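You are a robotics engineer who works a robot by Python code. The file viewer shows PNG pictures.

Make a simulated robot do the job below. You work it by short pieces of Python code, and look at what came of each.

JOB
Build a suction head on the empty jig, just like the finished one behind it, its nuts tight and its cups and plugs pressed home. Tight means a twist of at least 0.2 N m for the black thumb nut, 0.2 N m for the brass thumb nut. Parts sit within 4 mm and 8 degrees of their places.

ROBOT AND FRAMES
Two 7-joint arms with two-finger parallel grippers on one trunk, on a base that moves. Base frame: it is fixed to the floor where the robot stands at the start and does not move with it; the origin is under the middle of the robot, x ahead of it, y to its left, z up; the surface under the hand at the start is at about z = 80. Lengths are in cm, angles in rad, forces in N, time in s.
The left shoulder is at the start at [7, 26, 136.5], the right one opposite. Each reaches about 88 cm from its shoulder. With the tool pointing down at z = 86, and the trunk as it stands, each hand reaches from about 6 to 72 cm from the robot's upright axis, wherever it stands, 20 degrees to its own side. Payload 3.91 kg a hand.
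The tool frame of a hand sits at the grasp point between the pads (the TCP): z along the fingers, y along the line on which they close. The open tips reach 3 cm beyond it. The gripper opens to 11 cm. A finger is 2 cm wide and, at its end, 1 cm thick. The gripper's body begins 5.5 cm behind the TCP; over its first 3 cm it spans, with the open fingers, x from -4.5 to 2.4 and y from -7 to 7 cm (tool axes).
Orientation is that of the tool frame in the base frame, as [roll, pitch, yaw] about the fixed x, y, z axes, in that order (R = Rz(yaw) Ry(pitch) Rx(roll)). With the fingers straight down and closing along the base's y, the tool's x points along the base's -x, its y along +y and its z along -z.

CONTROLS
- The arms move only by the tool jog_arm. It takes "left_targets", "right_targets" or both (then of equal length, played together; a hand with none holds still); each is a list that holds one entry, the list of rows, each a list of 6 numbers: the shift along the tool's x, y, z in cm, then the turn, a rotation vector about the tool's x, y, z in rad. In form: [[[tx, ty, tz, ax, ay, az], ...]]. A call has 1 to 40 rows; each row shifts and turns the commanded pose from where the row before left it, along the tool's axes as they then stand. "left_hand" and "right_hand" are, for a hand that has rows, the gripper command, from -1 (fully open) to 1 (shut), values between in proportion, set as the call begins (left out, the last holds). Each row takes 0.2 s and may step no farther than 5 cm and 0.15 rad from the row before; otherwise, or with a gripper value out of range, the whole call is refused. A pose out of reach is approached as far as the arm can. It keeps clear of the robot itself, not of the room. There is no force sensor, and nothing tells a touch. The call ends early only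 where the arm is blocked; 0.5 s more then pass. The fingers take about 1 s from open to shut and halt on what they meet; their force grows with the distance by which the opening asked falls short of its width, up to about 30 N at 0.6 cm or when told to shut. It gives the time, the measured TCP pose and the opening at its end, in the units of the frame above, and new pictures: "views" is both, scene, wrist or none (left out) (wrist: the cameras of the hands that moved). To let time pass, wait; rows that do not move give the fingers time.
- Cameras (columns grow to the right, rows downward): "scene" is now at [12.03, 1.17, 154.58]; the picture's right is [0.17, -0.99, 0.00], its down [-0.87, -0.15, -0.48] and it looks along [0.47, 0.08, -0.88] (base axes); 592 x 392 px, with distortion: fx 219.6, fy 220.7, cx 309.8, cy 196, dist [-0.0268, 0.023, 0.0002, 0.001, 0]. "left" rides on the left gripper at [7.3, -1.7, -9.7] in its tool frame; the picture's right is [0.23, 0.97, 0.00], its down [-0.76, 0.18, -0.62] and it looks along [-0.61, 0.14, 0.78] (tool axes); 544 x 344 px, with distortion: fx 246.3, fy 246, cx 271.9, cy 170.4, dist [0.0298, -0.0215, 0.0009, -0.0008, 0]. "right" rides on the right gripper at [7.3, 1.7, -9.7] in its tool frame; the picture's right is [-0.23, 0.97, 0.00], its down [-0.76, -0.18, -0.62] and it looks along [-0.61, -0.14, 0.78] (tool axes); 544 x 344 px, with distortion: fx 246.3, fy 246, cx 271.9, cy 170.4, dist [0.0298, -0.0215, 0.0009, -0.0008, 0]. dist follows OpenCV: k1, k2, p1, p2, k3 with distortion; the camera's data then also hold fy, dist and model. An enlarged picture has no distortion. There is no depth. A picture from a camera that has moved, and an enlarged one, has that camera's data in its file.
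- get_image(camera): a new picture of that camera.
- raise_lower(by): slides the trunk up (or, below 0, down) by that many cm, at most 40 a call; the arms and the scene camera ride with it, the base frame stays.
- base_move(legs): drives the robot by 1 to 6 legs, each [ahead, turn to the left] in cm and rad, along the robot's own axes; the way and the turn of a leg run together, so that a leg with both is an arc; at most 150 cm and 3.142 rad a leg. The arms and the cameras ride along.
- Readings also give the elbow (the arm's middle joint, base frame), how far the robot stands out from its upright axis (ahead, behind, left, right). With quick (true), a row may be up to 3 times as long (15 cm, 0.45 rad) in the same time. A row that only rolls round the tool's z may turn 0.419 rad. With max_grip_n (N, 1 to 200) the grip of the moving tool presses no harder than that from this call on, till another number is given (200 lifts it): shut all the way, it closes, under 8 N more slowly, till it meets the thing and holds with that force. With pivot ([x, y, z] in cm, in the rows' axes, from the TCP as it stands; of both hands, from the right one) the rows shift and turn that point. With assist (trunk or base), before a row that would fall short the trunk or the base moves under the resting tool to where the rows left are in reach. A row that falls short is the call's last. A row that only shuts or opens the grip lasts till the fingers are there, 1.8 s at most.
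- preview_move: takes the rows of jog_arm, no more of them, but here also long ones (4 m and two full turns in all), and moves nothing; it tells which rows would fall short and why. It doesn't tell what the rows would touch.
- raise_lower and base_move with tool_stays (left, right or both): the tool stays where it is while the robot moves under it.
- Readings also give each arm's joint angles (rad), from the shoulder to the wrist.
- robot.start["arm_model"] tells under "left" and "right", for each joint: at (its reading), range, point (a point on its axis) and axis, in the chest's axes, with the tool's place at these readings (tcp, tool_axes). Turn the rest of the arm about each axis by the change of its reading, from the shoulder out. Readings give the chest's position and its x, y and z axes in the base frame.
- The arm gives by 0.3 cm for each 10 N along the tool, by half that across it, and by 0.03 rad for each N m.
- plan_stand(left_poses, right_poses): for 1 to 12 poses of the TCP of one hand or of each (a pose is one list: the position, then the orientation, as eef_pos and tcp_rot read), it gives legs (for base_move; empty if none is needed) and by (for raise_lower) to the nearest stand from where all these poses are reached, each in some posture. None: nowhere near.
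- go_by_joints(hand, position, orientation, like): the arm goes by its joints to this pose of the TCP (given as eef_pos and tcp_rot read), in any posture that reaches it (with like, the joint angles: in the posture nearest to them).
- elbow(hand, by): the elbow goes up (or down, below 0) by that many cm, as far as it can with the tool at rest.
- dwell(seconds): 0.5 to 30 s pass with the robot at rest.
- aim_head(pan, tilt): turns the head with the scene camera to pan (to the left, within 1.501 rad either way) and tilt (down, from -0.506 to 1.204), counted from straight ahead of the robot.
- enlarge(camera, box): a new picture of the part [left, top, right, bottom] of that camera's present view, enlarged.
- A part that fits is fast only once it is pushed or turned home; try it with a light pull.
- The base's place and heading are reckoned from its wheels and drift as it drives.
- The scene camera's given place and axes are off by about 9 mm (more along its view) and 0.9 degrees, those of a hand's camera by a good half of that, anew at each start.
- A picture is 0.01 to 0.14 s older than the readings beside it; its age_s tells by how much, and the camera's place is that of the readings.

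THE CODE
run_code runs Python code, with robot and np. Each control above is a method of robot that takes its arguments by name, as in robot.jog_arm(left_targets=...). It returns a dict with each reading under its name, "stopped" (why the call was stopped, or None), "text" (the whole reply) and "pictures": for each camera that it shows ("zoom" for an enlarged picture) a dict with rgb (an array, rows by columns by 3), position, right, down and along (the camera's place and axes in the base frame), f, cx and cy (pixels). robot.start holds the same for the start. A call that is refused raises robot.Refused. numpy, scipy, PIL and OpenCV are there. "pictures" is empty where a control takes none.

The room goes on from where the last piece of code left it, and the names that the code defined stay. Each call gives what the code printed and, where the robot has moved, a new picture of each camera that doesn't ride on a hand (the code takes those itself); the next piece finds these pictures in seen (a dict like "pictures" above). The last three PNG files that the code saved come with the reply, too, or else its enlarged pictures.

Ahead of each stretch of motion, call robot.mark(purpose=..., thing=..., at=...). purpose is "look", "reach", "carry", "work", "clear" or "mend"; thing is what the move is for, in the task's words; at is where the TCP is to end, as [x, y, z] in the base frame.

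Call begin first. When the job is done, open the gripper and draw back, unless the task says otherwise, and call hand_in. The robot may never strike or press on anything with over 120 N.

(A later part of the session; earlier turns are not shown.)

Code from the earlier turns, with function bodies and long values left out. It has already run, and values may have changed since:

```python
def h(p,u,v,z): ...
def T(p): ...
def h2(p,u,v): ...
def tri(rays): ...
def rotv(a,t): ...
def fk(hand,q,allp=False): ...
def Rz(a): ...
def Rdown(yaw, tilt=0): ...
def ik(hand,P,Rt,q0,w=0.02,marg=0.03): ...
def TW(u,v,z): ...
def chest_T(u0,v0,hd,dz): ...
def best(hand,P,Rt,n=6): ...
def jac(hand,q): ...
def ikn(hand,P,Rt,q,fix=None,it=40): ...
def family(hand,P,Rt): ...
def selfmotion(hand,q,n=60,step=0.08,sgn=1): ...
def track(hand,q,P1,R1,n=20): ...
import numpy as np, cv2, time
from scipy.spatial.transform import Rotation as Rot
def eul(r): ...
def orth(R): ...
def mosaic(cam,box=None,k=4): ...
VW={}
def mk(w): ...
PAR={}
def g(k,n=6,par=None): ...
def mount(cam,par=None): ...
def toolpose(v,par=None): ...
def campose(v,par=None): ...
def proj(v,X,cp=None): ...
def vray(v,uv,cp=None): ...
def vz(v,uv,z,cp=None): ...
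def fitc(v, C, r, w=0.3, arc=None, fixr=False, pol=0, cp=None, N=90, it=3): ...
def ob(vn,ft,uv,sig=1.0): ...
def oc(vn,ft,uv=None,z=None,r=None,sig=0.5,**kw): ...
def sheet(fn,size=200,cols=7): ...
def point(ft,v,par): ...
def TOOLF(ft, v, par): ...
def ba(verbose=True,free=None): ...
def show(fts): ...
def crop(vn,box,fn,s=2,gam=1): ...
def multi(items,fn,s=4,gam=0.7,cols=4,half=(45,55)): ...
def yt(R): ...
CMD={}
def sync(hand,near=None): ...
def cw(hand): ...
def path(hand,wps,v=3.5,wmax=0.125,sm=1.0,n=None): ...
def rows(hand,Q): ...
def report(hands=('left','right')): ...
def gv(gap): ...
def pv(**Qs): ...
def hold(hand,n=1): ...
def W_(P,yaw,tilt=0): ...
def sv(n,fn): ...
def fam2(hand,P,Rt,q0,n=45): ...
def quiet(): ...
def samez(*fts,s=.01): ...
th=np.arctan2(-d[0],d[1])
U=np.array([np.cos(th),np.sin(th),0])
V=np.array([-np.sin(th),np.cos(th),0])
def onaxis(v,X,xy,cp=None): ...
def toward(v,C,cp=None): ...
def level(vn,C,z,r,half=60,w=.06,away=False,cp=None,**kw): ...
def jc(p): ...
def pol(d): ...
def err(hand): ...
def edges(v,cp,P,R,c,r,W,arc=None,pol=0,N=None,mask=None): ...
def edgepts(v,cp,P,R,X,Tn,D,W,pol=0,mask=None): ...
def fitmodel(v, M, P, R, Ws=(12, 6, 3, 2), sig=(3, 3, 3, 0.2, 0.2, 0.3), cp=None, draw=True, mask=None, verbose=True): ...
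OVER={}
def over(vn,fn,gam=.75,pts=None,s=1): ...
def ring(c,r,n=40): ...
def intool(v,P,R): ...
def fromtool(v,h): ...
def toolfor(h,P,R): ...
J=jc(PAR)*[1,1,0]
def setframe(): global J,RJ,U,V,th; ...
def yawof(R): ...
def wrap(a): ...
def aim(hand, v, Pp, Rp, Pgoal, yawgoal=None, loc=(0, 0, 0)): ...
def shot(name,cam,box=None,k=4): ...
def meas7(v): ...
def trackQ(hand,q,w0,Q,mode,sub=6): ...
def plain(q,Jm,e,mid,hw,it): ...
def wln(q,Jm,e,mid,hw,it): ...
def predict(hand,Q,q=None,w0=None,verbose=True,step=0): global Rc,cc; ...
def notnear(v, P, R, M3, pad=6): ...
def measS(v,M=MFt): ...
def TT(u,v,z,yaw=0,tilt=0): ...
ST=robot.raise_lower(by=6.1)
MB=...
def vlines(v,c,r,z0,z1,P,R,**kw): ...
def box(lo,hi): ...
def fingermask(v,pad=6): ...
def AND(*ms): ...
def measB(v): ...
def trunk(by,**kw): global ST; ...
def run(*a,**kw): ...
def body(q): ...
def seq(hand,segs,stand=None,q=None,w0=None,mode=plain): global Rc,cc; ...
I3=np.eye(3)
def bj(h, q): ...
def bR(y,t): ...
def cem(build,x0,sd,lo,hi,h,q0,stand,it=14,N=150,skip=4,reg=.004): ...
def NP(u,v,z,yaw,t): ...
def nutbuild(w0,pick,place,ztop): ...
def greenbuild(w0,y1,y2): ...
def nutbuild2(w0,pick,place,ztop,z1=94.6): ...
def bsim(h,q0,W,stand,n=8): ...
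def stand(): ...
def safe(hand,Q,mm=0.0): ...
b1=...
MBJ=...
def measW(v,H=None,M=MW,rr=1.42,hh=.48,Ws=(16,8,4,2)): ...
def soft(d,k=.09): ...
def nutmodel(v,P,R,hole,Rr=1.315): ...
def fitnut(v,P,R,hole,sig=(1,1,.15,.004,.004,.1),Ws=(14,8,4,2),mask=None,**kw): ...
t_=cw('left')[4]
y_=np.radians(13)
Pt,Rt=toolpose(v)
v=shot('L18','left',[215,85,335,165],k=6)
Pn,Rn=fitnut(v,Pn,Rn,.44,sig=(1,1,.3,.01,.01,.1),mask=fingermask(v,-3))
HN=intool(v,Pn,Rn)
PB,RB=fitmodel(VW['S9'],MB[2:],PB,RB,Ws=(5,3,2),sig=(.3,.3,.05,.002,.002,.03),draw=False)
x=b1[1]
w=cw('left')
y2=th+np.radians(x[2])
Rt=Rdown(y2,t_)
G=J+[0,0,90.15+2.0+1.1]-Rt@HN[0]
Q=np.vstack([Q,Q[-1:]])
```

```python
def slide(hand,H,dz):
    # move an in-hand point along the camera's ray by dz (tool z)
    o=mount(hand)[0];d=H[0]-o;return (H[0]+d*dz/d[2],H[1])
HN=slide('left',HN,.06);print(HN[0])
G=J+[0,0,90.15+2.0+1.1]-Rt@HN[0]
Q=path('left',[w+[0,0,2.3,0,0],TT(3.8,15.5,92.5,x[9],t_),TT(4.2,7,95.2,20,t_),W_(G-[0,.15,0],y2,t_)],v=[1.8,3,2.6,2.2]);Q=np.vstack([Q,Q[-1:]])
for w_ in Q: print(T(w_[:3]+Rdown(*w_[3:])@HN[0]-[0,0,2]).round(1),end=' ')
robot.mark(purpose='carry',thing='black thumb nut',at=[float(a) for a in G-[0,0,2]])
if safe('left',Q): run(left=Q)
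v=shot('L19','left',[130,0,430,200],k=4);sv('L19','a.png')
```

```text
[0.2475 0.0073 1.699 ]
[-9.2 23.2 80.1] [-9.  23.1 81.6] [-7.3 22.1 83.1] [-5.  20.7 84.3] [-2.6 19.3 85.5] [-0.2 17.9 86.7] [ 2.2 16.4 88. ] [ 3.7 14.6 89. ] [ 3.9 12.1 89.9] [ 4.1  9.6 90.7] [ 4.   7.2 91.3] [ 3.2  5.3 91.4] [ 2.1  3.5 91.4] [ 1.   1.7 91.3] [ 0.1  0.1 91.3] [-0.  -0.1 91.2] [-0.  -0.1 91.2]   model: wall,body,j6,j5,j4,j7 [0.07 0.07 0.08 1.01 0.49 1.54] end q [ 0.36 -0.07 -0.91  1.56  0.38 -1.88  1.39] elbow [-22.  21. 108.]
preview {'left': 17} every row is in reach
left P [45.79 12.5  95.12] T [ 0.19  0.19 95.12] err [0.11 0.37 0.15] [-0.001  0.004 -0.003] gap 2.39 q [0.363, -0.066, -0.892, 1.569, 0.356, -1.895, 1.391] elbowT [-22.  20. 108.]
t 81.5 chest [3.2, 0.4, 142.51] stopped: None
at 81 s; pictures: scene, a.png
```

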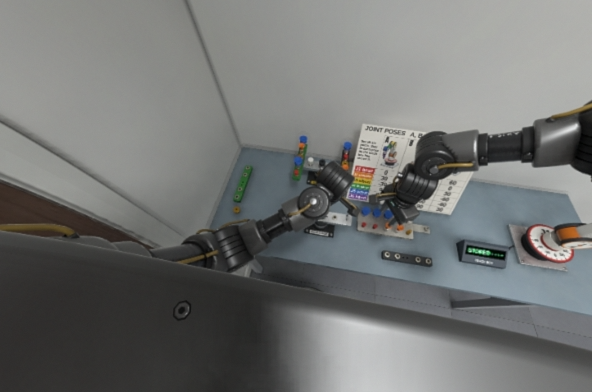

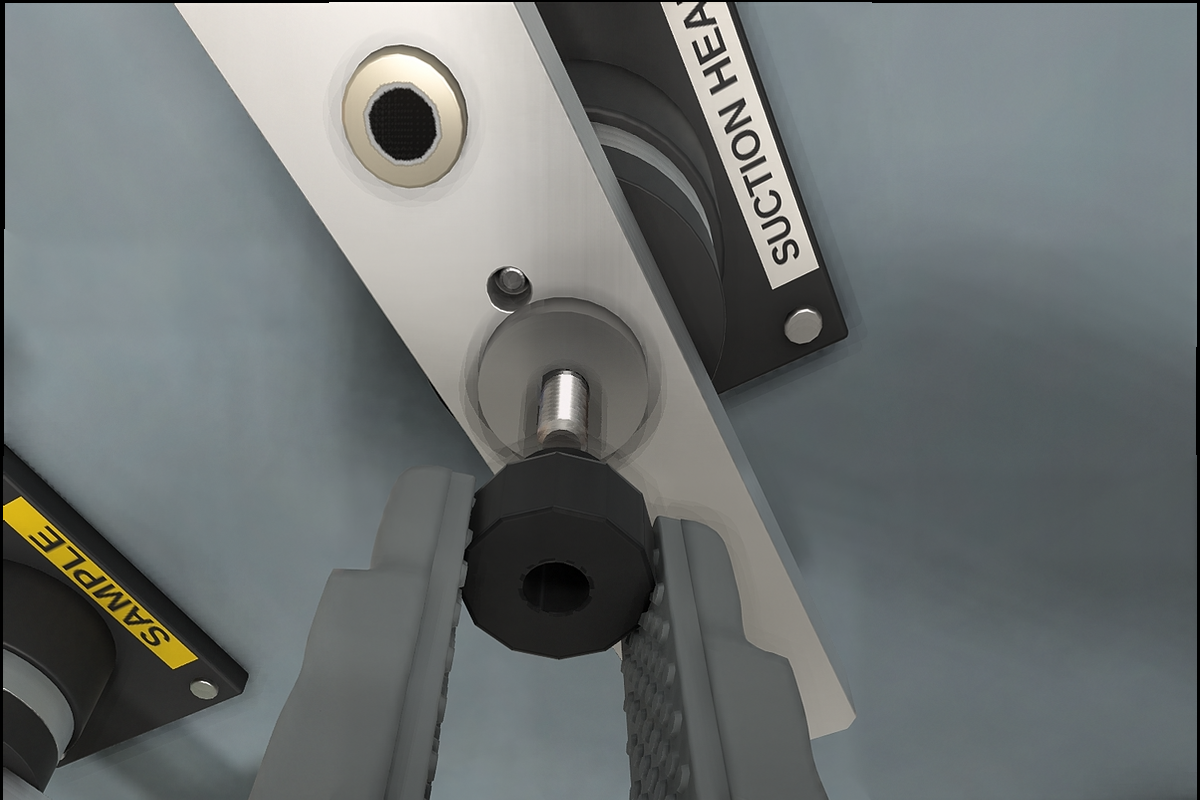

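```python
MBN=[dict(c=[-1.8,0,0],r=.355,w=1.5),dict(c=[-4.6,0,.468],r=.45),dict(c=[4.6,0,.468],r=.45)]+MBJ[4:8]
def nutmask(v,H):
    Pn,Rn=fromtool(v,H);return AND(notnear(v,Pn,Rn,np.vstack([ring([0,0,0],1.33),ring([0,0,-1.2],1.33),ring([0,0,-2],.85)])),fingermask(v))
def measN(v):
    Pn,Rn=fromtool(v,HN);mk_=nutmask(v,HN)
    Pq,Rq=fitmodel(v,MBN,PB,RB,Ws=(16,8,4,2),sig=(.4,.4,.3,.003,.003,.01),mask=mk_)
    Ps_,Rs_=fitmodel(v,vlines(v,[0,0],.4,.8,1.8,Pq,Rq)+[dict(c=[0,0,.48],r=1.4,side=-150,w=.2),dict(c=[0,0,.48],r=.42,side=50)],Pq,Rq,Ws=(4,2),sig=(.05,.05,.001,.001,.001,.001),mask=mk_);print('stud in beam',Rq.T@(Ps_-Pq))
    return Pn,Rn,Ps_,Rq
print(intool(v,*fitnut(v,*fromtool(v,HN),.44,sig=(1,1,.3,.01,.01,.1),mask=fingermask(v,-3),Ws=(4,2)))[0])
Pn,Rn,Pq,Rq=measN(v);over('L19','a.png',.6,proj(v,ring(Pq+[0,0,2.13],.3,20)))
w=aim('left',v,Pn,Rn,Pq+[0,0,2.13+.25],loc=(0,0,-2));w0=cw('left');d=soft(w-w0,.05)
run(left=np.array([w0+d*[1,1,.6,1,1],w0+d,w0+d]))
v=shot('L20','left',[170,0,400,180],k=4);Pn,Rn,Pq,Rq=measN(v);over('L20','b.png',.6,proj(v,ring(Pq+[0,0,2.13],.3,20)))
w=aim('left',v,Pn,Rn,Pq+[0,0,2.13],loc=(0,0,-2))
```

```text
nut [45.755 12.426 93.408] [ 0.2  0.  79. ]
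[0.264  0.0036 1.6741]
fit L19 P [45.84  12.427 87.968] rpy [  0.    -0.03 105.39] sd [0.009 0.016 0.045 0.003 0.003 0.001] 21:0.1/0.3 24:-0.0/0.4 0:0.0/0.0 30:0.6/0.6 60:-0.0/0.1 42:-0.0/0.3 5:-0.2/0.2
fit L19 P [45.839 12.433 87.968] rpy [  0.    -0.03 105.39] sd [0.017 0.03  0.001 0.001 0.001 0.001] 7:3.0/3.0 8:0.3/0.8 35:-0.6/1.8 6:0.3/1.8
stud in beam [ 0.0062 -0.0006 -0.    ]
offset of part [ 0.088 -0.01  -1.038] yaw 0.00 deg
left P [45.71 12.38 94.12] T [ 0.08  0.1  94.12] err [-0.02  0.26  0.19] [-0.001  0.004 -0.004] gap 2.39 q [0.354, -0.07, -0.887, 1.539, 0.356, -1.862, 1.384] elbowT [-22.  20. 108.]
t 82.2 chest [3.2, 0.39, 142.51] stopped: None
fit L20 P [45.736 12.384 88.063] rpy [ -0.    -0.03 105.44] sd [0.008 0.015 0.04  0.003 0.003 0.002] 22:0.2/0.4 24:-0.1/0.4 0:0.0/0.0 31:0.4/0.4 50:-0.0/0.1 40:-0.2/0.3 3:0.0/0.1
fit L20 P [45.738 12.383 88.063] rpy [ -0.    -0.03 105.44] sd [0.02  0.031 0.001 0.001 0.001 0.001] 2:2.9/2.9 2:0.3/0.3 28:-1.8/1.8 6:0.6/1.9
stud in beam [-0.0007 -0.0013  0.    ]
offset of part [ 0.021 -0.012 -0.215] yaw 0.00 deg
at 82 s; pictures: scene, a.png, b.png
```

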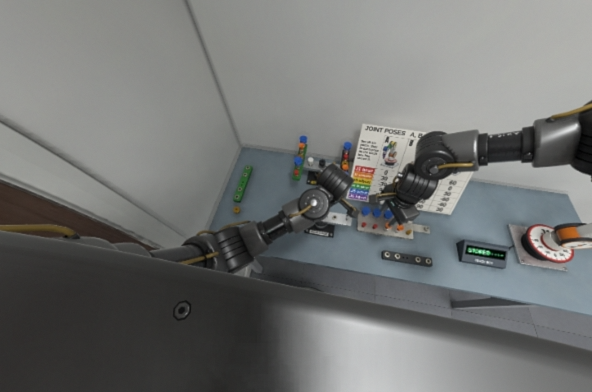

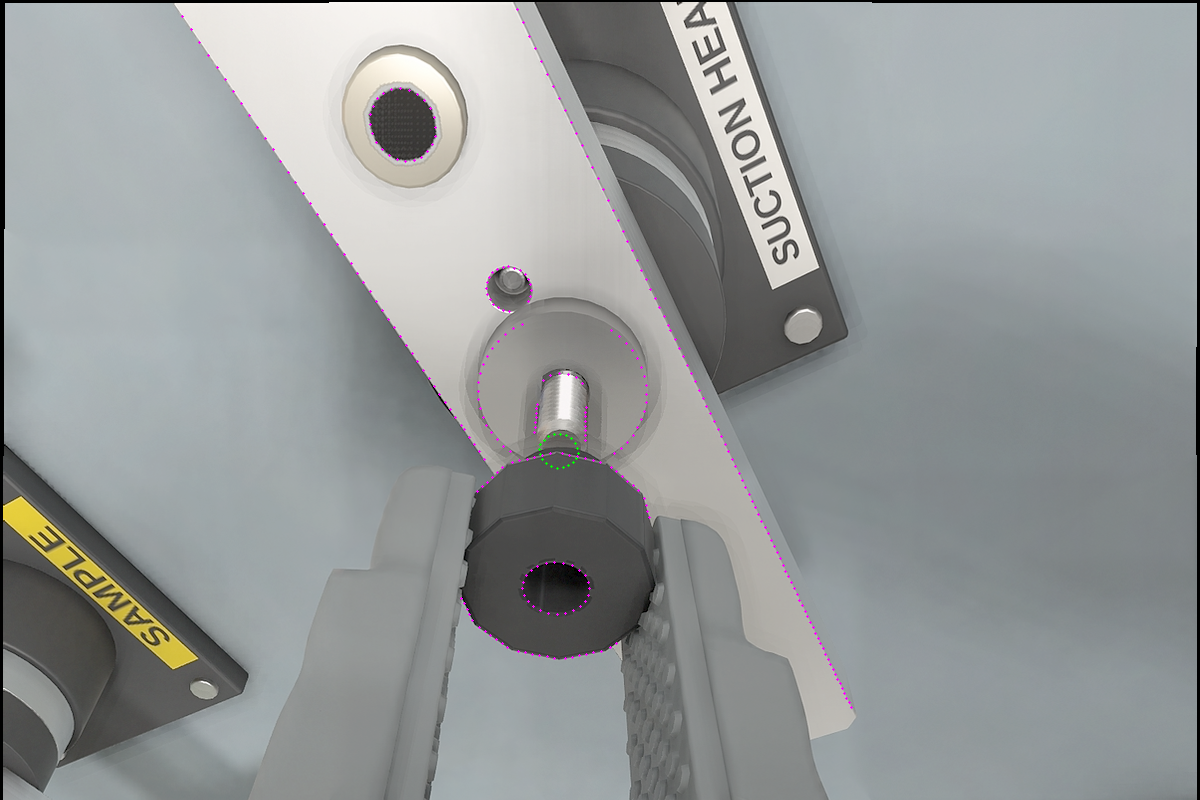

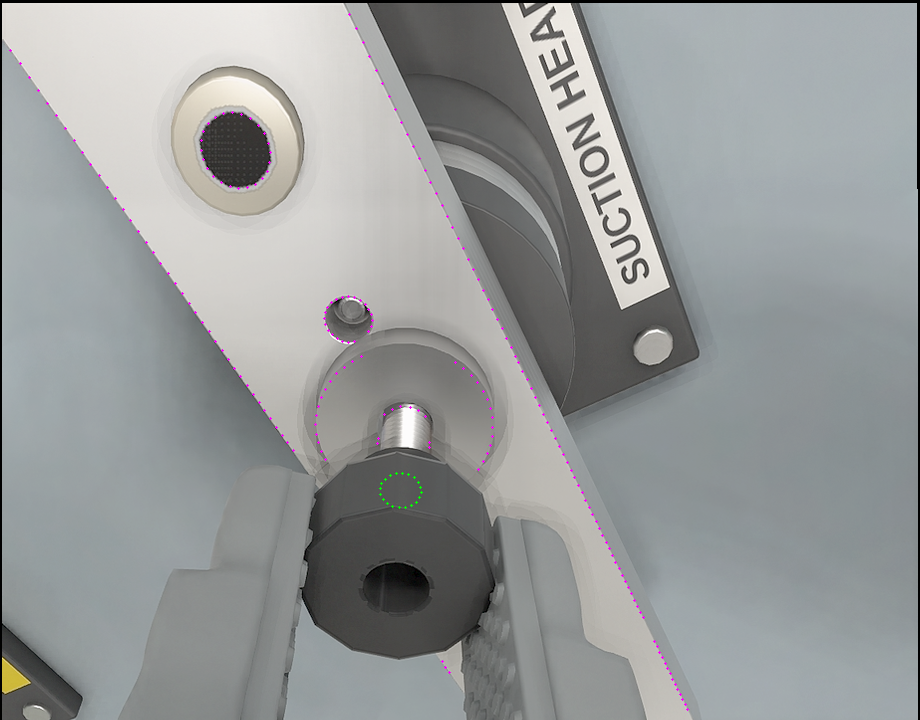

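```python
w0=cw('left');d=w-w0;d[:3]+=-.05*V-.02*U;w1=w0+d;e0=v['P']-w0[:3]
run(left=np.array([w1+[0,0,.05,0,0],w1+[0,0,-.3,0,0],w1+[0,0,-.6,0,0]]))
v=shot('L21','left',[170,0,400,180],k=4);Pn,Rn,Pq,Rq=measN(v)
Pn,Rn=fitnut(v,Pn,Rn,.44,sig=(1,1,.3,.03,.03,.1),mask=fingermask(v,-3),Ws=(6,4,2));print(intool(v,Pn,Rn)[0],'nut bottom above beam',(Pn-Pq)-[0,0,2])
over('L21','a.png',.6)
```

```text
left P [45.74 12.28 93.24] T [ 0.08 -0.   93.24] err [-0.    0.22  0.13] [ 0.     0.006 -0.003] gap 2.39 q [0.346, -0.073, -0.887, 1.518, 0.358, -1.836, 1.381] elbowT [-22.  21. 108.]
t 83.1 chest [3.15, 0.41, 142.42] stopped: None
fit L21 P [45.757 12.361 88.   ] rpy [ -0.    -0.02 105.43] sd [0.009 0.015 0.034 0.003 0.003 0.002] 23:0.1/0.4 24:-0.1/0.5 0:0.0/0.0 33:0.3/0.3 17:-0.1/0.1 32:-0.1/0.3 9:-0.1/0.1
fit L21 P [45.75 12.36 88.  ] rpy [ -0.    -0.02 105.43] sd [0.044 0.039 0.001 0.001 0.001 0.001] 0:0.0/0.0 0:0.0/0.0 19:-1.5/1.5 3:1.9/1.9
stud in beam [ 0.0006  0.0064 -0.    ]
nut [45.685 12.346 91.456] [ 0.4 -0.5 78.5]
[0.2217 0.0107 1.7368] nut bottom above beam [-0.0653 -0.0142  1.4565]
at 83 s; pictures: scene, a.png
```

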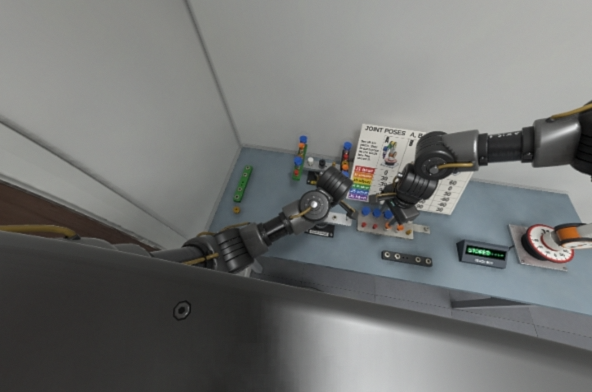

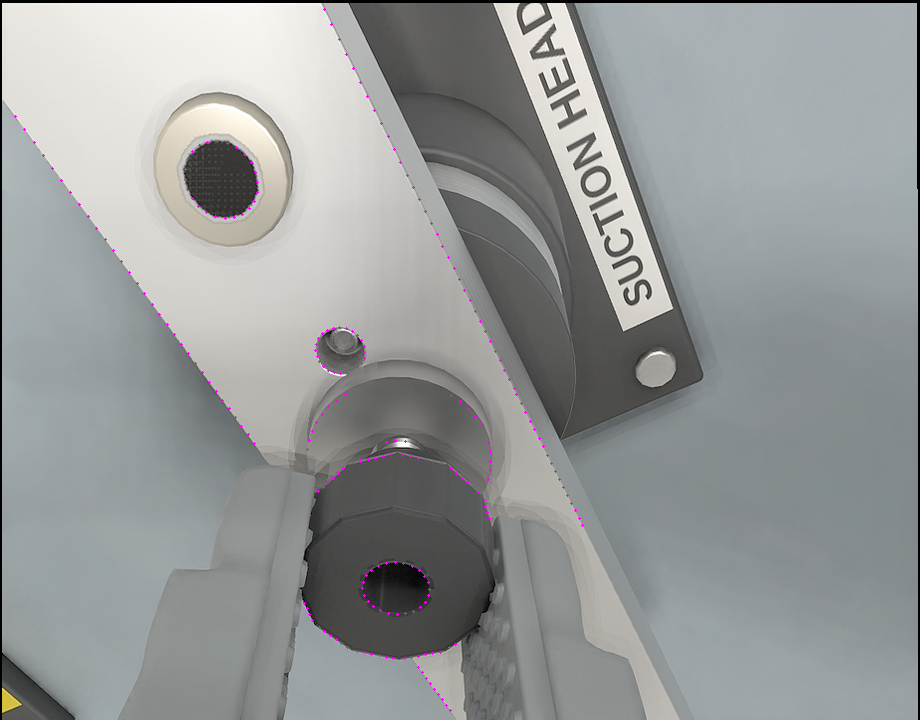

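```python
w=cw('left');run(left=np.array([w+[0,0,-.35,0,0],w+[0,0,-.7,0,0]]))
v=shot('L22','left',[170,0,400,180],k=4);Pn,Rn=fromtool(v,HN)
Pq,Rq=fitmodel(v,MBN,PB,RB,Ws=(16,8,4,2),sig=(.4,.4,.3,.003,.003,.01),mask=nutmask(v,HN));print('nut bottom above beam',(Pn-Pq)-[0,0,2])
Pn,Rn=fitnut(v,Pn,Rn,.44,sig=(1,1,.3,.03,.03,.1),mask=fingermask(v,-3),Ws=(6,4,2));print(intool(v,Pn,Rn)[0],'nut bottom above beam',(Pn-Pq)-[0,0,2])
over('L22','a.png',.6)
```

```text
left P [45.73 12.26 92.93] T [ 0.06 -0.02 92.93] err [-0.01  0.2   0.52] [-0.001  0.002 -0.003] gap 2.39 q [0.342, -0.077, -0.881, 1.503, 0.356, -1.82, 1.377] elbowT [-22.  20. 108.]
t 83.9 chest [3.01, 0.41, 142.58] stopped: None
fit L22 P [45.754 12.29  88.062] rpy [ -0.01  -0.02 105.42] sd [0.009 0.014 0.033 0.003 0.003 0.002] 23:0.0/0.4 24:-0.1/0.5 0:0.0/0.0 33:0.3/0.3 14:-0.1/0.1 31:-0.1/0.2 9:-0.1/0.2
nut bottom above beam [-0.051  -0.0107  1.1242]
nut [45.685 12.222 91.252] [ 0.1 -0.2 78.4]
[ 0.2976 -0.0013  1.6261] nut bottom above beam [-0.0691 -0.0678  1.19  ]
at 84 s; pictures: scene, a.png
```

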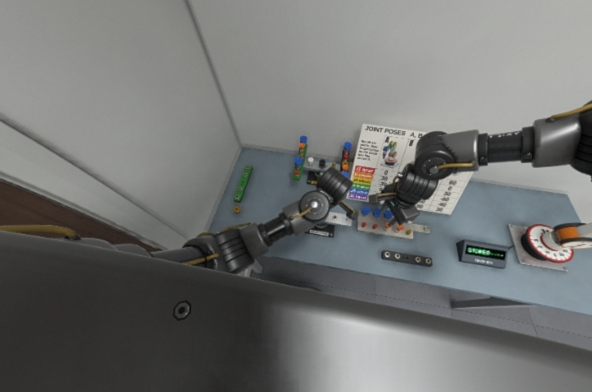

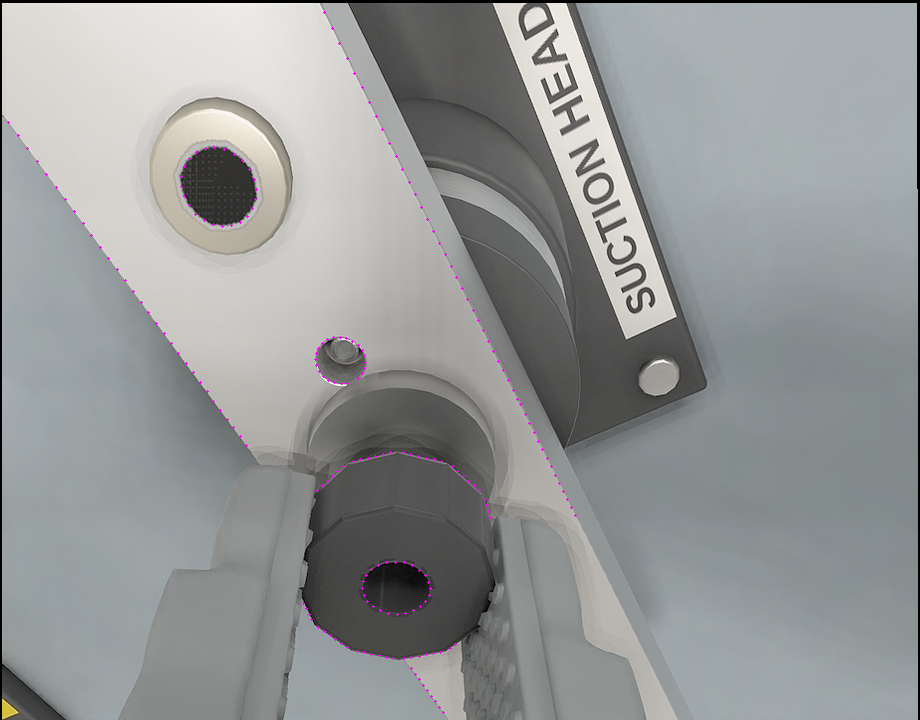

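```python
OB={'beam':('b',-2,2,-10.6,10.6,88.0),'studL':('c',0,8.8,.3,91.0),'studR':('c',0,-8.8,.3,91.0),'pinL':('c',1.4,8.8,.25,89.2),'pinR':('c',1.4,-8.8,.25,89.2),'nutC':('c',0,0,1.32,91.2),'portL':('c',0,4.6,.85,88.5),'portR':('c',0,-4.6,.85,88.5),
'sampleG':('b',12.6,16,10.3,13.2,92.1),'sampleG2':('b',16,31,10.2,13.4,94.6),'sampleB':('b',19,24,-8,13,90.6),'sampleK':('b',12.6,31,-7.6,-4.2,94.6),'wallL':('b',-80,40,42.3,60,300),'wallB':('b',32.5,60,-120,60,300),
'n1':('c',-.3,32.9,1.32,82),'n2':('c',-9.3,30.5,1.32,82),'green':('b',3.8,20.8,33.2,35.8,82),'tray':('b',-.5,8.6,-35.3,-13.6,85.6),'blackbar':('b',-9.2,-6.6,-40.8,-23.6,82),'box':('b',-5.6,1.4,-66.4,-51.4,85)}
for k in range(8): OB['board%d'%k]=('b',13+k*1.6,40,-52,-8,80+(k+1)*3.7)
def handpts(hand,gap):
    s=1 if hand=='right' else -1;p=[]
    for sg in (1,-1):
        for x in (-1,0,1):
            p+=[[x,sg*(gap/2+y),z] for y,z in [(0,3),(.5,3),(1,2.7),(0,1.5),(1.1,1.5),(0,0),(1.6,0),(1.7,-3),(1.7,-5.5)]]
    p+=[[x,y,-5.5] for x in (-2.4,0,2.4) for y in (-5.7,-3,0,3,5.7)]+[[-4.5,y,-5.5] for y in (-1.7,1.7)]+[[7.3+a,1.7*s+b,-9.7+c] for a in (-1.2,2.6) for b in (-1.8,1.8) for c in (-2.5,1.3)]
    return np.array(p,float)
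def clear(hand,Q,gap,held=None,skip=(),lim=1.2,show=True):
    W=np.vstack([cw(hand),Q]);W=np.concatenate([np.linspace(W[i],W[i+1],4)[1:] for i in range(len(W)-1)]);p=handpts(hand,gap);nh=len(p)
    if held is not None: p=np.vstack([p,held])
    X=W[:,None,:3]+np.einsum('nij,kj->nki',bR(W[:,3],W[:,4]),p);u=(X-J)@U;v_=(X-J)@V;z=X[...,2];out=[]
    for k,o in OB.items():
        if k in skip: continue
        if o[0]=='b': dh=np.hypot(np.maximum(0,np.maximum(o[1]-u,u-o[2])),np.maximum(0,np.maximum(o[3]-v_,v_-o[4])))
        else: dh=np.maximum(0,np.hypot(u-o[1],v_-o[2])-o[3])
        d=np.hypot(dh,np.maximum(0,z-o[-1]));i=np.unravel_index(d.argmin(),d.shape)
        if d.min()<lim: out.append((k,round(float(d.min()),2),'row %d'%(i[0]//3),'held' if i[1]>=nh else 'hand'))
    if show: print('  near:',out)
    return min([o[1] for o in out]+[lim])
w=cw('left');wA=w+[0,0,2.3,0,0];qA=bsim('left',np.array(ST['left_joint angles']),np.array([[w,wA]]),stand())[1][0]
def greenbuild(w0,y1,y2):
    def b(x):
        t=x[0];off=1.6*np.sin(t)*np.cos(np.radians(y1))
        return [w0,TT(x[1],x[2],95,x[3],x[4]),TT(x[5],27,90,x[6],t),TT(12.3-off,34.5,87,y1,t),TT(12.3-off,34.5,83.4,y1,t),TT(12.3-off,34.5,87,y1,t),TT(x[7],x[8],92,x[9],t),TT(x[10],14,95,x[11],t),TT(off,8.8,95,y2,t),TT(off,8.8,91.2,y2,t)]
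    return b
bg=cem(greenbuild(wA,180,0),[0.03,3,13.8,46,.1,8.7,106,6,25,125,1.1,12],[.03,2,2,30,.1,2,30,1.5,2,30,1,20],[-.1,0,12,-200,-.3,0,-200,0,22,-200,-2,-200],[.1,5,18,200,.5,14,200,7,28,200,3,200],'left',qA,stand(),it=16)
BG=np.array(greenbuild(wA,180,0)(bg[1]));e=np.array([-.02,.2,.1,0,0])
QL=path('left',[wA,BG[1],BG[2],BG[3]-e,BG[3]-e-[0,0,1.6,0,0]],v=[1.5,3,3,2.6,1.5],wmax=.135);clear('left',QL,4.4);safe('left',QL)
```

```text
score 0.067 x [  0.05   3.49  14.1   41.92   0.1    9.03 115.82   7.    23.88 133.1    2.52   6.59] 
   margins wall,body,j6,j5,j4,j7 [0.07 0.07 0.07 0.31 0.51 0.76] q [ 0.17 -0.01 -0.55  1.66  0.26 -1.77  0.3 ]
  near: [('studL', 0.78, 'row 5', 'hand'), ('nutC', 0.62, 'row 3', 'hand'), ('green', 0.75, 'row 27', 'hand')]
  model: wall,body,j6,j5,j4,j7 [0.09 0.06 0.08 0.44 0.6  0.81] end q [ 0.61 -0.03  0.24  0.79  0.87 -1.35  2.12] elbow [-13.  25. 113.]
preview {'left': 28} every row is in reach
at 84 s; pictures: scene
```

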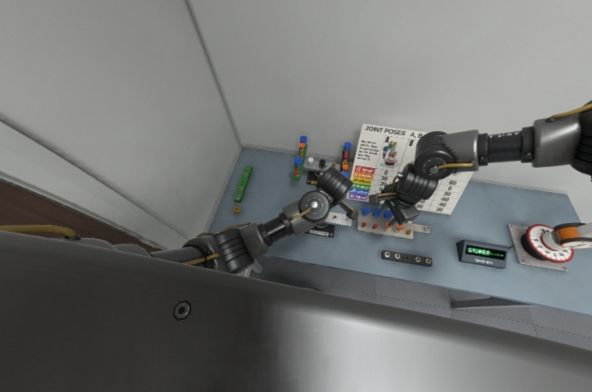

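```python
wA=w+[0,0,2.6,0,0]
QL=path('left',[wA,BG[1],BG[2],BG[3]-e,BG[3]-e-[0,0,1.4,0,0]],v=[1.5,3,3,2.6,1.5],wmax=.135)
er=np.array([.25,.25,-.4]);yr=np.radians(333.4)
G=J+[.03,0,95.2]-er
QR=path('right',[W_(G+[0,0,1.5]-5*V,yr),W_(G,yr)],v=[3.2,2]);clear('right',QR,4.2)
ok=safe('left',QL) and safe('right',QR)
if ok:
    robot.mark(purpose='clear',thing='black thumb nut',at=[float(a) for a in wA[:3]])
    run(left=hold('left'),lg=gv(4.4),quiet=True)
    robot.mark(purpose='reach',thing='black thumb nut and green cross bar',at=[float(a) for a in G+er-[0,0,2.3]])
    run(left=QL,right=np.vstack([hold('right',len(QL)-len(QR)-1),QR]))
    v=shot('R16','right',[150,0,410,190],k=4);sv('R16','a.png')
    shot('L23','left',[170,0,390,230],k=4);sv('L23','b.png')
```

```text
near: []
  model: wall,body,j6,j5,j4,j7 [0.09 0.06 0.07 0.44 0.61 0.81] end q [ 0.61 -0.02  0.23  0.79  0.88 -1.36  2.11] elbow [-13.  25. 113.]
preview {'left': 28} every row is in reach
  model: wall,body,j6,j5,j4,j7 [1.   0.26 1.72 0.37 0.54 0.52] end q [ 1.4  -0.11 -2.13  1.46 -1.02 -0.11 -2.4 ] elbow [ -1. -20. 135.]
preview {'right': 10} right hand would fall short: row 3, 4, 5, 6, 7, 8, 9 (row 3: the arm would meet the other arm; short by 0.4 cm and 0.0 rad; the last pose is in reach with the trunk moved by -25.0 cm; with assist the robot looks for a place from which the rows are in reach)
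at 84 s; pictures: scene
```

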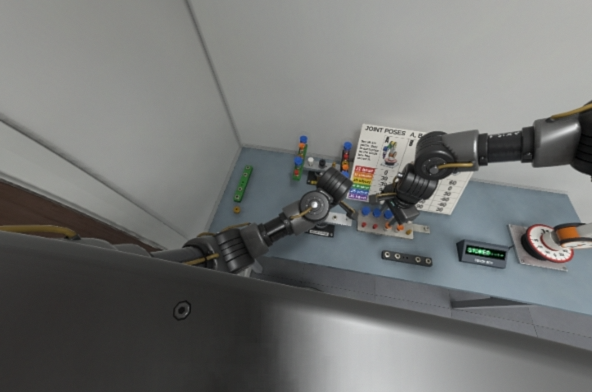

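```python
QR2=np.vstack([hold('right',len(QL)-len(QR)-1),QR,QR[-1:]])
if pv(left=QL,right=QR2):
    robot.mark(purpose='clear',thing='black thumb nut',at=[float(a) for a in wA[:3]])
    run(left=hold('left'),lg=gv(4.4),quiet=True)
    robot.mark(purpose='reach',thing='black thumb nut and green cross bar',at=[float(a) for a in G+er-[0,0,2.3]])
    run(left=QL,right=QR2)
    v=shot('R16','right',[150,0,410,190],k=4);sv('R16','a.png')
    shot('L23','left',[170,0,390,230],k=4);sv('L23','b.png')
```

```text
preview {'left': 28, 'right': 28} every row is in reach
left P [48.42 48.7  85.67] T [12.33 34.4  85.67] err [-0.04  0.09  0.17] [ 0.003 -0.003  0.002] gap 4.38 q [0.607, -0.024, 0.223, 0.812, 0.922, -1.374, 2.084] elbowT [-13.  25. 113.]
right P [45.84 12.14 95.16] T [ 0.14 -0.17 95.16] err [ 0.4   0.13 -0.44] [-0.001 -0.002 -0.005] gap 4.19 q [1.395, -0.11, -2.122, 1.447, -1.025, -0.113, -2.412] elbowT [ -1. -20. 134.]
t 90.4 chest [3.12, 0.44, 142.6] stopped: None
at 90 s; pictures: scene, a.png, b.png
```

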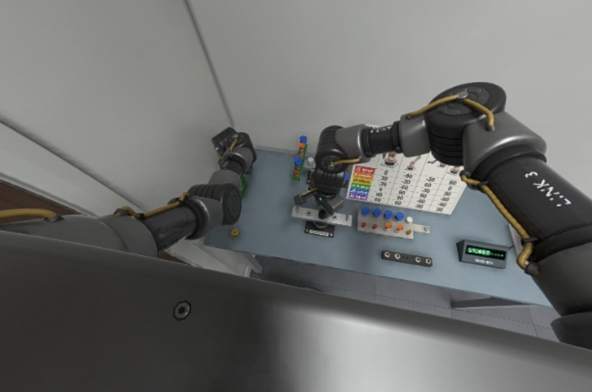

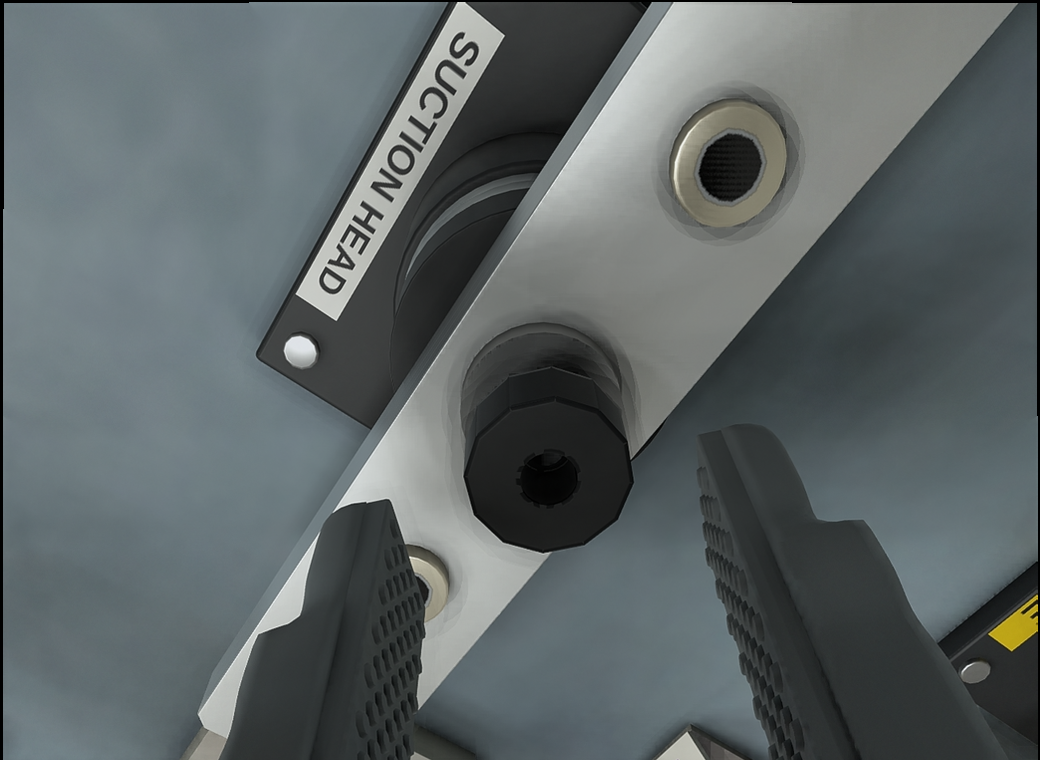

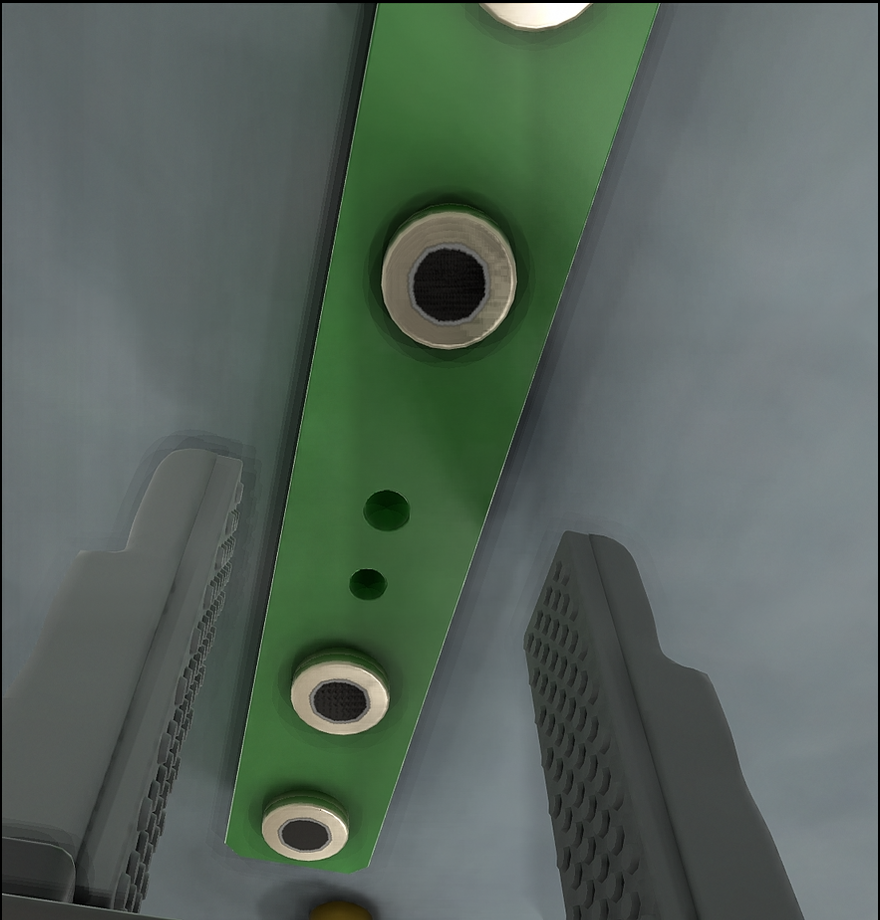

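```python
def rows(hand,Q):
    P,R=cw(hand)[:3],CMD[hand]['R'];out=[]
    for w in Q:
        R1=Rdown(w[3],w[4]);out.append([round(float(x),6)+0.0 for x in np.r_[R.T@(w[:3]-P),Rot.from_matrix(R.T@R1).as_rotvec()]]);P,R=w[:3],R1
    return out
def measNut(v,hn,yn,hole=.44,Mq=None,P0=None,R0=None,loc=(0,0,0),base=0,Ws=(14,8,4,2)):
    # nut on its stud: hn = height of its top over the reference face, yn its yaw
    Mq=Mq or MBN;P0=PB if P0 is None else P0;R0=RB if R0 is None else R0
    mk_=AND(notnear(v,P0+R0@loc,I3,np.vstack([ring([0,0,hn],1.4),ring([0,0,hn-1.2],1.4),ring([0,0,base],1.45)]),12),fingermask(v))
    Pq,Rq=fitmodel(v,Mq,P0,R0,Ws=(16,8,4,2),sig=(.4,.4,.3,.003,.003,.01),mask=mk_,verbose=False)
    A=Pq+Rq@loc;best=None
    Pn,Rn=fitmodel(v,nutmodel(v,A+[0,0,hn],Rz(yn),hole),A+[0,0,hn],Rz(yn),Ws=Ws,sig=(.04,.04,.3,.01,.01,.15),mask=fingermask(v,-3),verbose=False)
    zz=onaxis(VW[v['name']],Pn,A+NOFF)[0]-A[2];Pt,Rt=toolpose(v)
    print('ref',Pq.round(2),'yaw %.2f'%np.degrees(yawof(Rq)),'| nut rel',(Pn-A).round(2),'h on axis %.3f'%zz,'yaw %.1f'%(np.degrees(yawof(Rn))%30),'| tool rel axis',(Pt-A-NOFF).round(2),'tool yaw rel ref %.2f'%np.degrees(wrap(yt(Rt)[0]-yawof(Rq))))
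    return A+NOFF,zz,yawof(Rn),Rq
NOFF=-.04*V-.02*U
v=VW['R16'];A,hn,yn,Rq=measNut(v,3.13,np.radians(18.4));over('R16','a.png',.6)
w=cw('right');Pt,Rt=toolpose(v);d=np.r_[A+[0,0,hn+1.8]-Pt,np.radians(28),0];d=soft(d,.05);print(d)
Q=path('right',[w+d],v=1.1,sm=.5);QS=np.array([w+d-[0,0,0,k*.36,0] for k in range(1,17)])
safe('right',np.vstack([Q,QS]))
```

```text
ref [45.8  12.22 88.04] yaw 105.40 | nut rel [-0.01 -0.06  3.07] h on axis 3.079 yaw 18.5 | tool rel axis [ 0.1  -0.11  7.23] tool yaw rel ref -132.33
[-0.0671  0.0696 -2.3557  0.4887  0.    ]
  model: wall,body,j6,j5,j4,j7 [ 1.    0.21  1.18 -0.23  0.9   0.05] end q [ 0.87 -0.04 -1.23  1.2  -1.62 -0.78  2.42] elbow [ -8. -22. 119.]
preview {'right': 21} every row is in reach
at 90 s; pictures: scene, a.png
```

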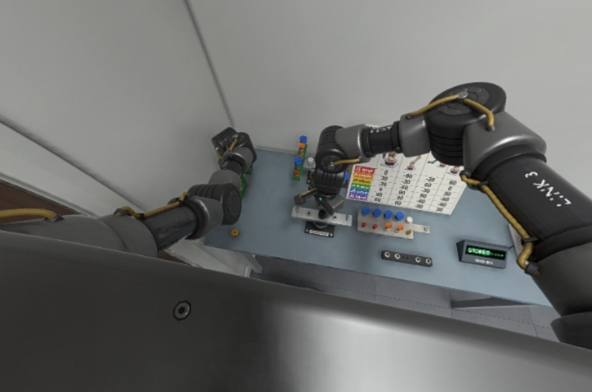

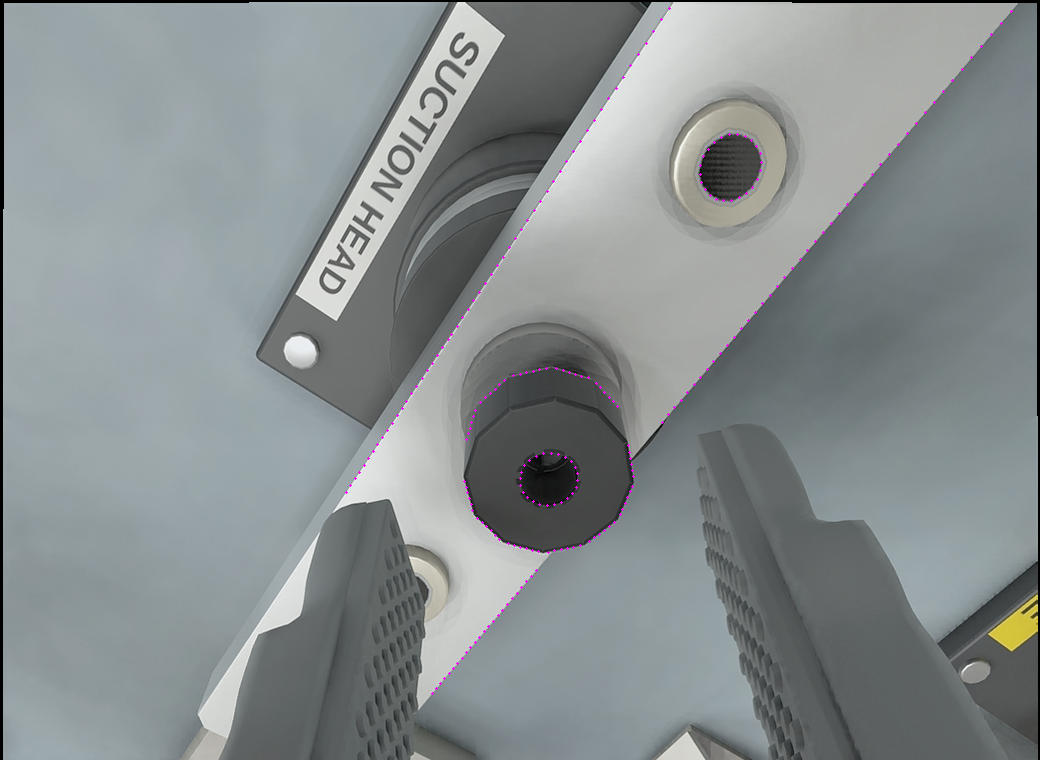

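```python
run(right=Q)
v=shot('R17','right',[150,0,410,190],k=4);A,hn,yn,Rq=measNut(v,hn,yn);over('R17','a.png',.6);print([x for x in ST['text'].split('\n') if 'allow' in x])
```

```text
right P [45.74 12.39 92.99] T [ 0.11  0.1  92.99] err [ 0.36  0.31 -0.25] [-0.004 -0.001 -0.005] gap 4.19 q [1.4, -0.166, -2.25, 1.4, -0.908, -0.065, -2.875] elbowT [ -1. -18. 134.]
t 91.9 chest [3.12, 0.48, 142.6] stopped: None
ref [45.74 12.23 88.11] yaw 105.42 | nut rel [-0.   -0.03  3.04] h on axis 3.051 yaw 18.3 | tool rel axis [0.   0.12 4.94] tool yaw rel ref -104.28
["right joints allow a turn about the tool's z of: [6.283, -0.175]"]
at 92 s; pictures: scene, a.png
```

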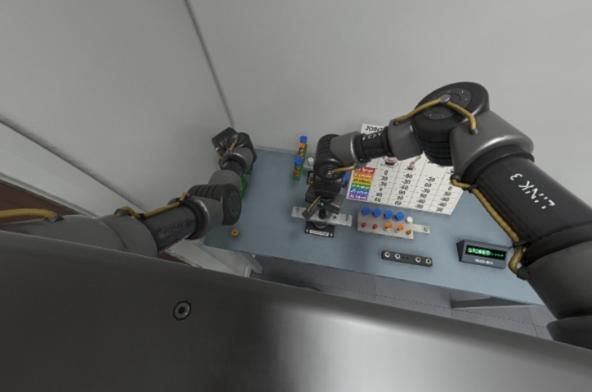

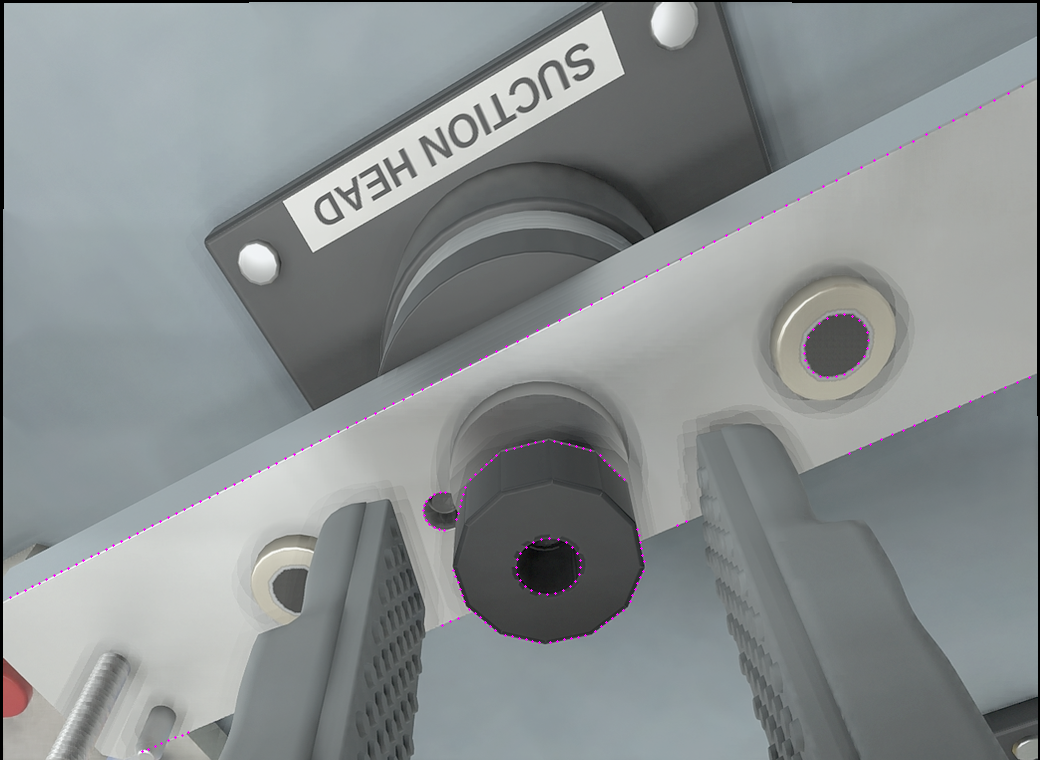

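```python
def roll(hand,ang,step=.36):
    w=cw(hand);n=int(np.ceil(abs(ang)/step-1e-6));
    if n>=5: k=np.r_[.5,np.ones(n-1),.5]
    else: k=np.ones(n)
    s=np.cumsum(k)/k.sum();return np.array([w+[0,0,0,ang*x,0] for x in s])
w=cw('right')
robot.mark(purpose='work',thing='black thumb nut',at=[float(a) for a in A+[0,0,hn+1.3]])
run(right=np.array([w+[0,-.07,-.05,0,0]]*3),rg=1,max_grip_n=18)
w=cw('right');run(right=np.array([w+[0,0,-.25,0,0]]),quiet=True)
v=shot('R18','right',[150,0,410,190],k=4);A,hn,yn,Rq=measNut(v,hn,yn);OVER.clear();y0=cw('right')[3];h0=hn
run(right=roll('right',-np.radians(330)))
v=shot('R19','right',[150,0,410,190],k=4);A,hn,yn,Rq=measNut(v,hn-.2,yn-np.radians(330));over('R19','a.png',.6);print('sank',h0-hn)
```

```text
right P [45.88 12.25 92.94] T [ 0.21 -0.07 92.94] err [ 0.5   0.24 -0.25] [-0.006 -0.001 -0.006] gap 2.53 q [1.4, -0.164, -2.251, 1.4, -0.908, -0.065, -2.876] elbowT [ -1. -18. 134.]
t 93.5 chest [3.11, 0.47, 142.6] stopped: None
ref [45.86 12.21 88.04] yaw 105.38 | nut rel [-0.02 -0.04  3.08] h on axis 3.056 yaw 17.9 | tool rel axis [-0.01  0.02  4.91] tool yaw rel ref -104.29
right P [45.83 12.26 92.87] T [ 0.16 -0.05 92.87] err [ 0.45  0.25 -0.07] [-0.001 -0.004 -0.004] gap 2.53 q [1.11, -0.037, -1.717, 1.281, -1.309, -0.407, 2.58] elbowT [ -4. -22. 126.]
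t 97.9 chest [3.13, 0.58, 142.88] stopped: None
ref [45.81 12.21 88.07] yaw 104.50 | nut rel [-0.04 -0.01  2.97] h on axis 2.954 yaw 18.3 | tool rel axis [-0.02  0.05  4.79] tool yaw rel ref -73.32
sank 0.10282853026181726
at 98 s; pictures: scene, a.png
```

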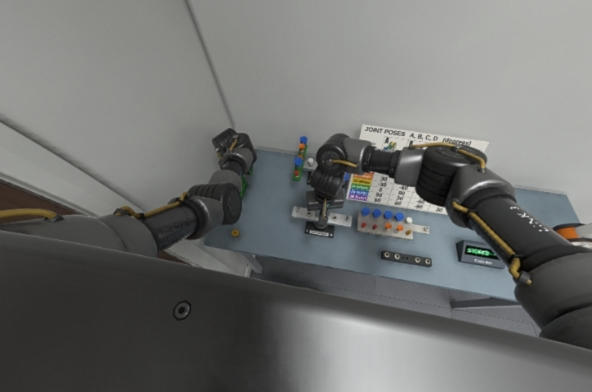

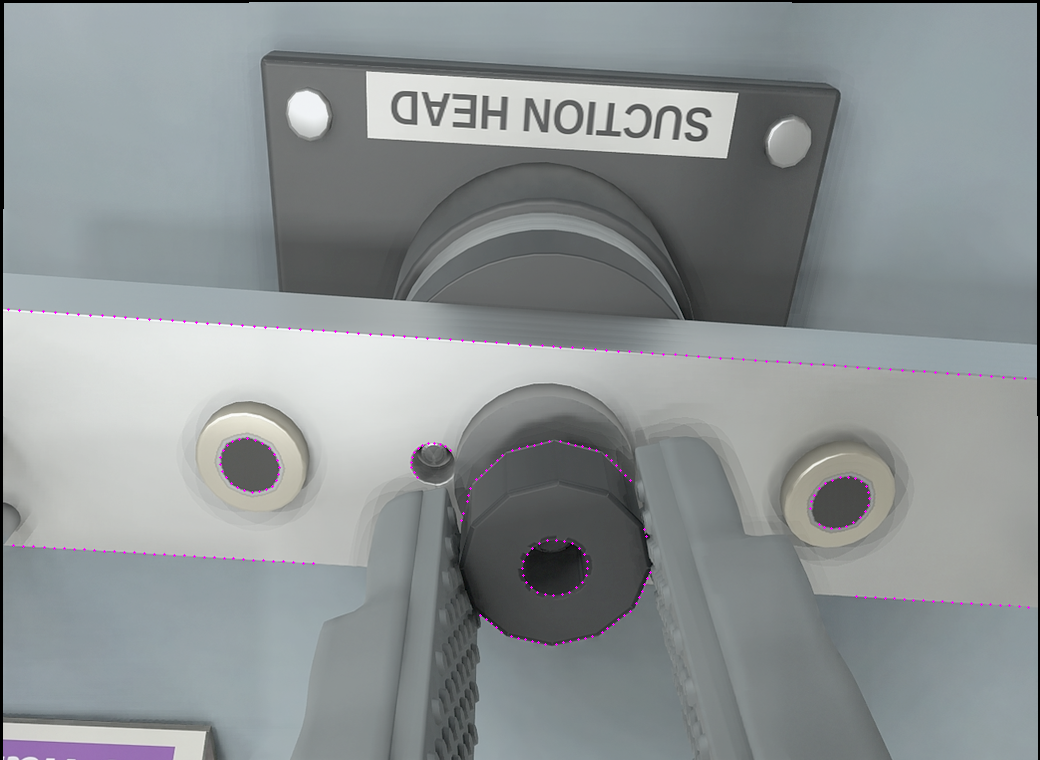

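```python
def stroke(ang_back,ang,press=.1,grip=18,step=.38,dxy=(0,0)):
    run(right=np.vstack([hold('right'),roll('right',np.radians(ang_back),.41)]),rg=gv(3.7),quiet=True)
    w=cw('right');w1=w+[dxy[0],dxy[1],-press,0,0];keep=dict(CMD['right']);CMD['right']=dict(w=w1);Qr=roll('right',-np.radians(ang),step);CMD['right']=keep
    return run(right=np.vstack([w,w1,Qr]),rg=1,max_grip_n=grip)
for i in range(3):
    h0=hn
    if not stroke(330,330): break
    v=shot('R2%d'%i,'right',[170,40,390,190],k=4);A,hn,yn,Rq=measNut(v,hn-.11,yn-np.radians(330));over(v['name'],'abc'[i]+'.png',.6);print('sank',h0-hn)
    if hn<2.62 or h0-hn<.04: break
```

```text
right P [45.8  12.19 92.49] T [ 0.11 -0.11 92.49] err [ 0.42  0.18 -0.35] [-0.001 -0.     0.001] gap 2.44 q [1.119, -0.04, -1.754, 1.274, -1.279, -0.384, 2.578] elbowT [ -4. -22. 126.]
t 107.1 chest [3.32, 0.44, 143.01] stopped: None
ref [45.89 12.21 88.12] yaw 105.03 | nut rel [-0.04 -0.02  2.89] h on axis 2.861 yaw 17.7 | tool rel axis [-0.08  0.01  4.41] tool yaw rel ref -73.63
sank 0.09288593302255777
right P [45.74 12.16 92.43] T [ 0.05 -0.12 92.43] err [ 0.36  0.15 -0.31] [ 0.007  0.002 -0.002] gap 2.36 q [1.105, -0.033, -1.716, 1.278, -1.302, -0.405, 2.567] elbowT [ -4. -23. 126.]
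t 116.2 chest [3.12, 0.48, 142.77] stopped: None
ref [45.77 12.22 88.06] yaw 103.59 | nut rel [-0.03 -0.03  2.74] h on axis 2.717 yaw 20.9 | tool rel axis [-0.05 -0.01  4.39] tool yaw rel ref -72.32
sank 0.143563196003754
right P [45.75 12.23 92.35] T [ 0.08 -0.06 92.35] err [ 0.37  0.22 -0.29] [ 0.003  0.004 -0.   ] gap 2.52 q [1.108, -0.033, -1.726, 1.274, -1.293, -0.396, 2.564] elbowT [ -4. -22. 125.]
t 125.2 chest [3.1, 0.55, 142.74] stopped: None
ref [45.81 12.24 88.12] yaw 104.37 | nut rel [-0.05 -0.04  2.64] h on axis 2.593 yaw 22.5 | tool rel axis [-0.03  0.    4.25] tool yaw rel ref -72.97
sank 0.1239820522054913
at 125 s; pictures: scene, a.png, b.png, c.png
```

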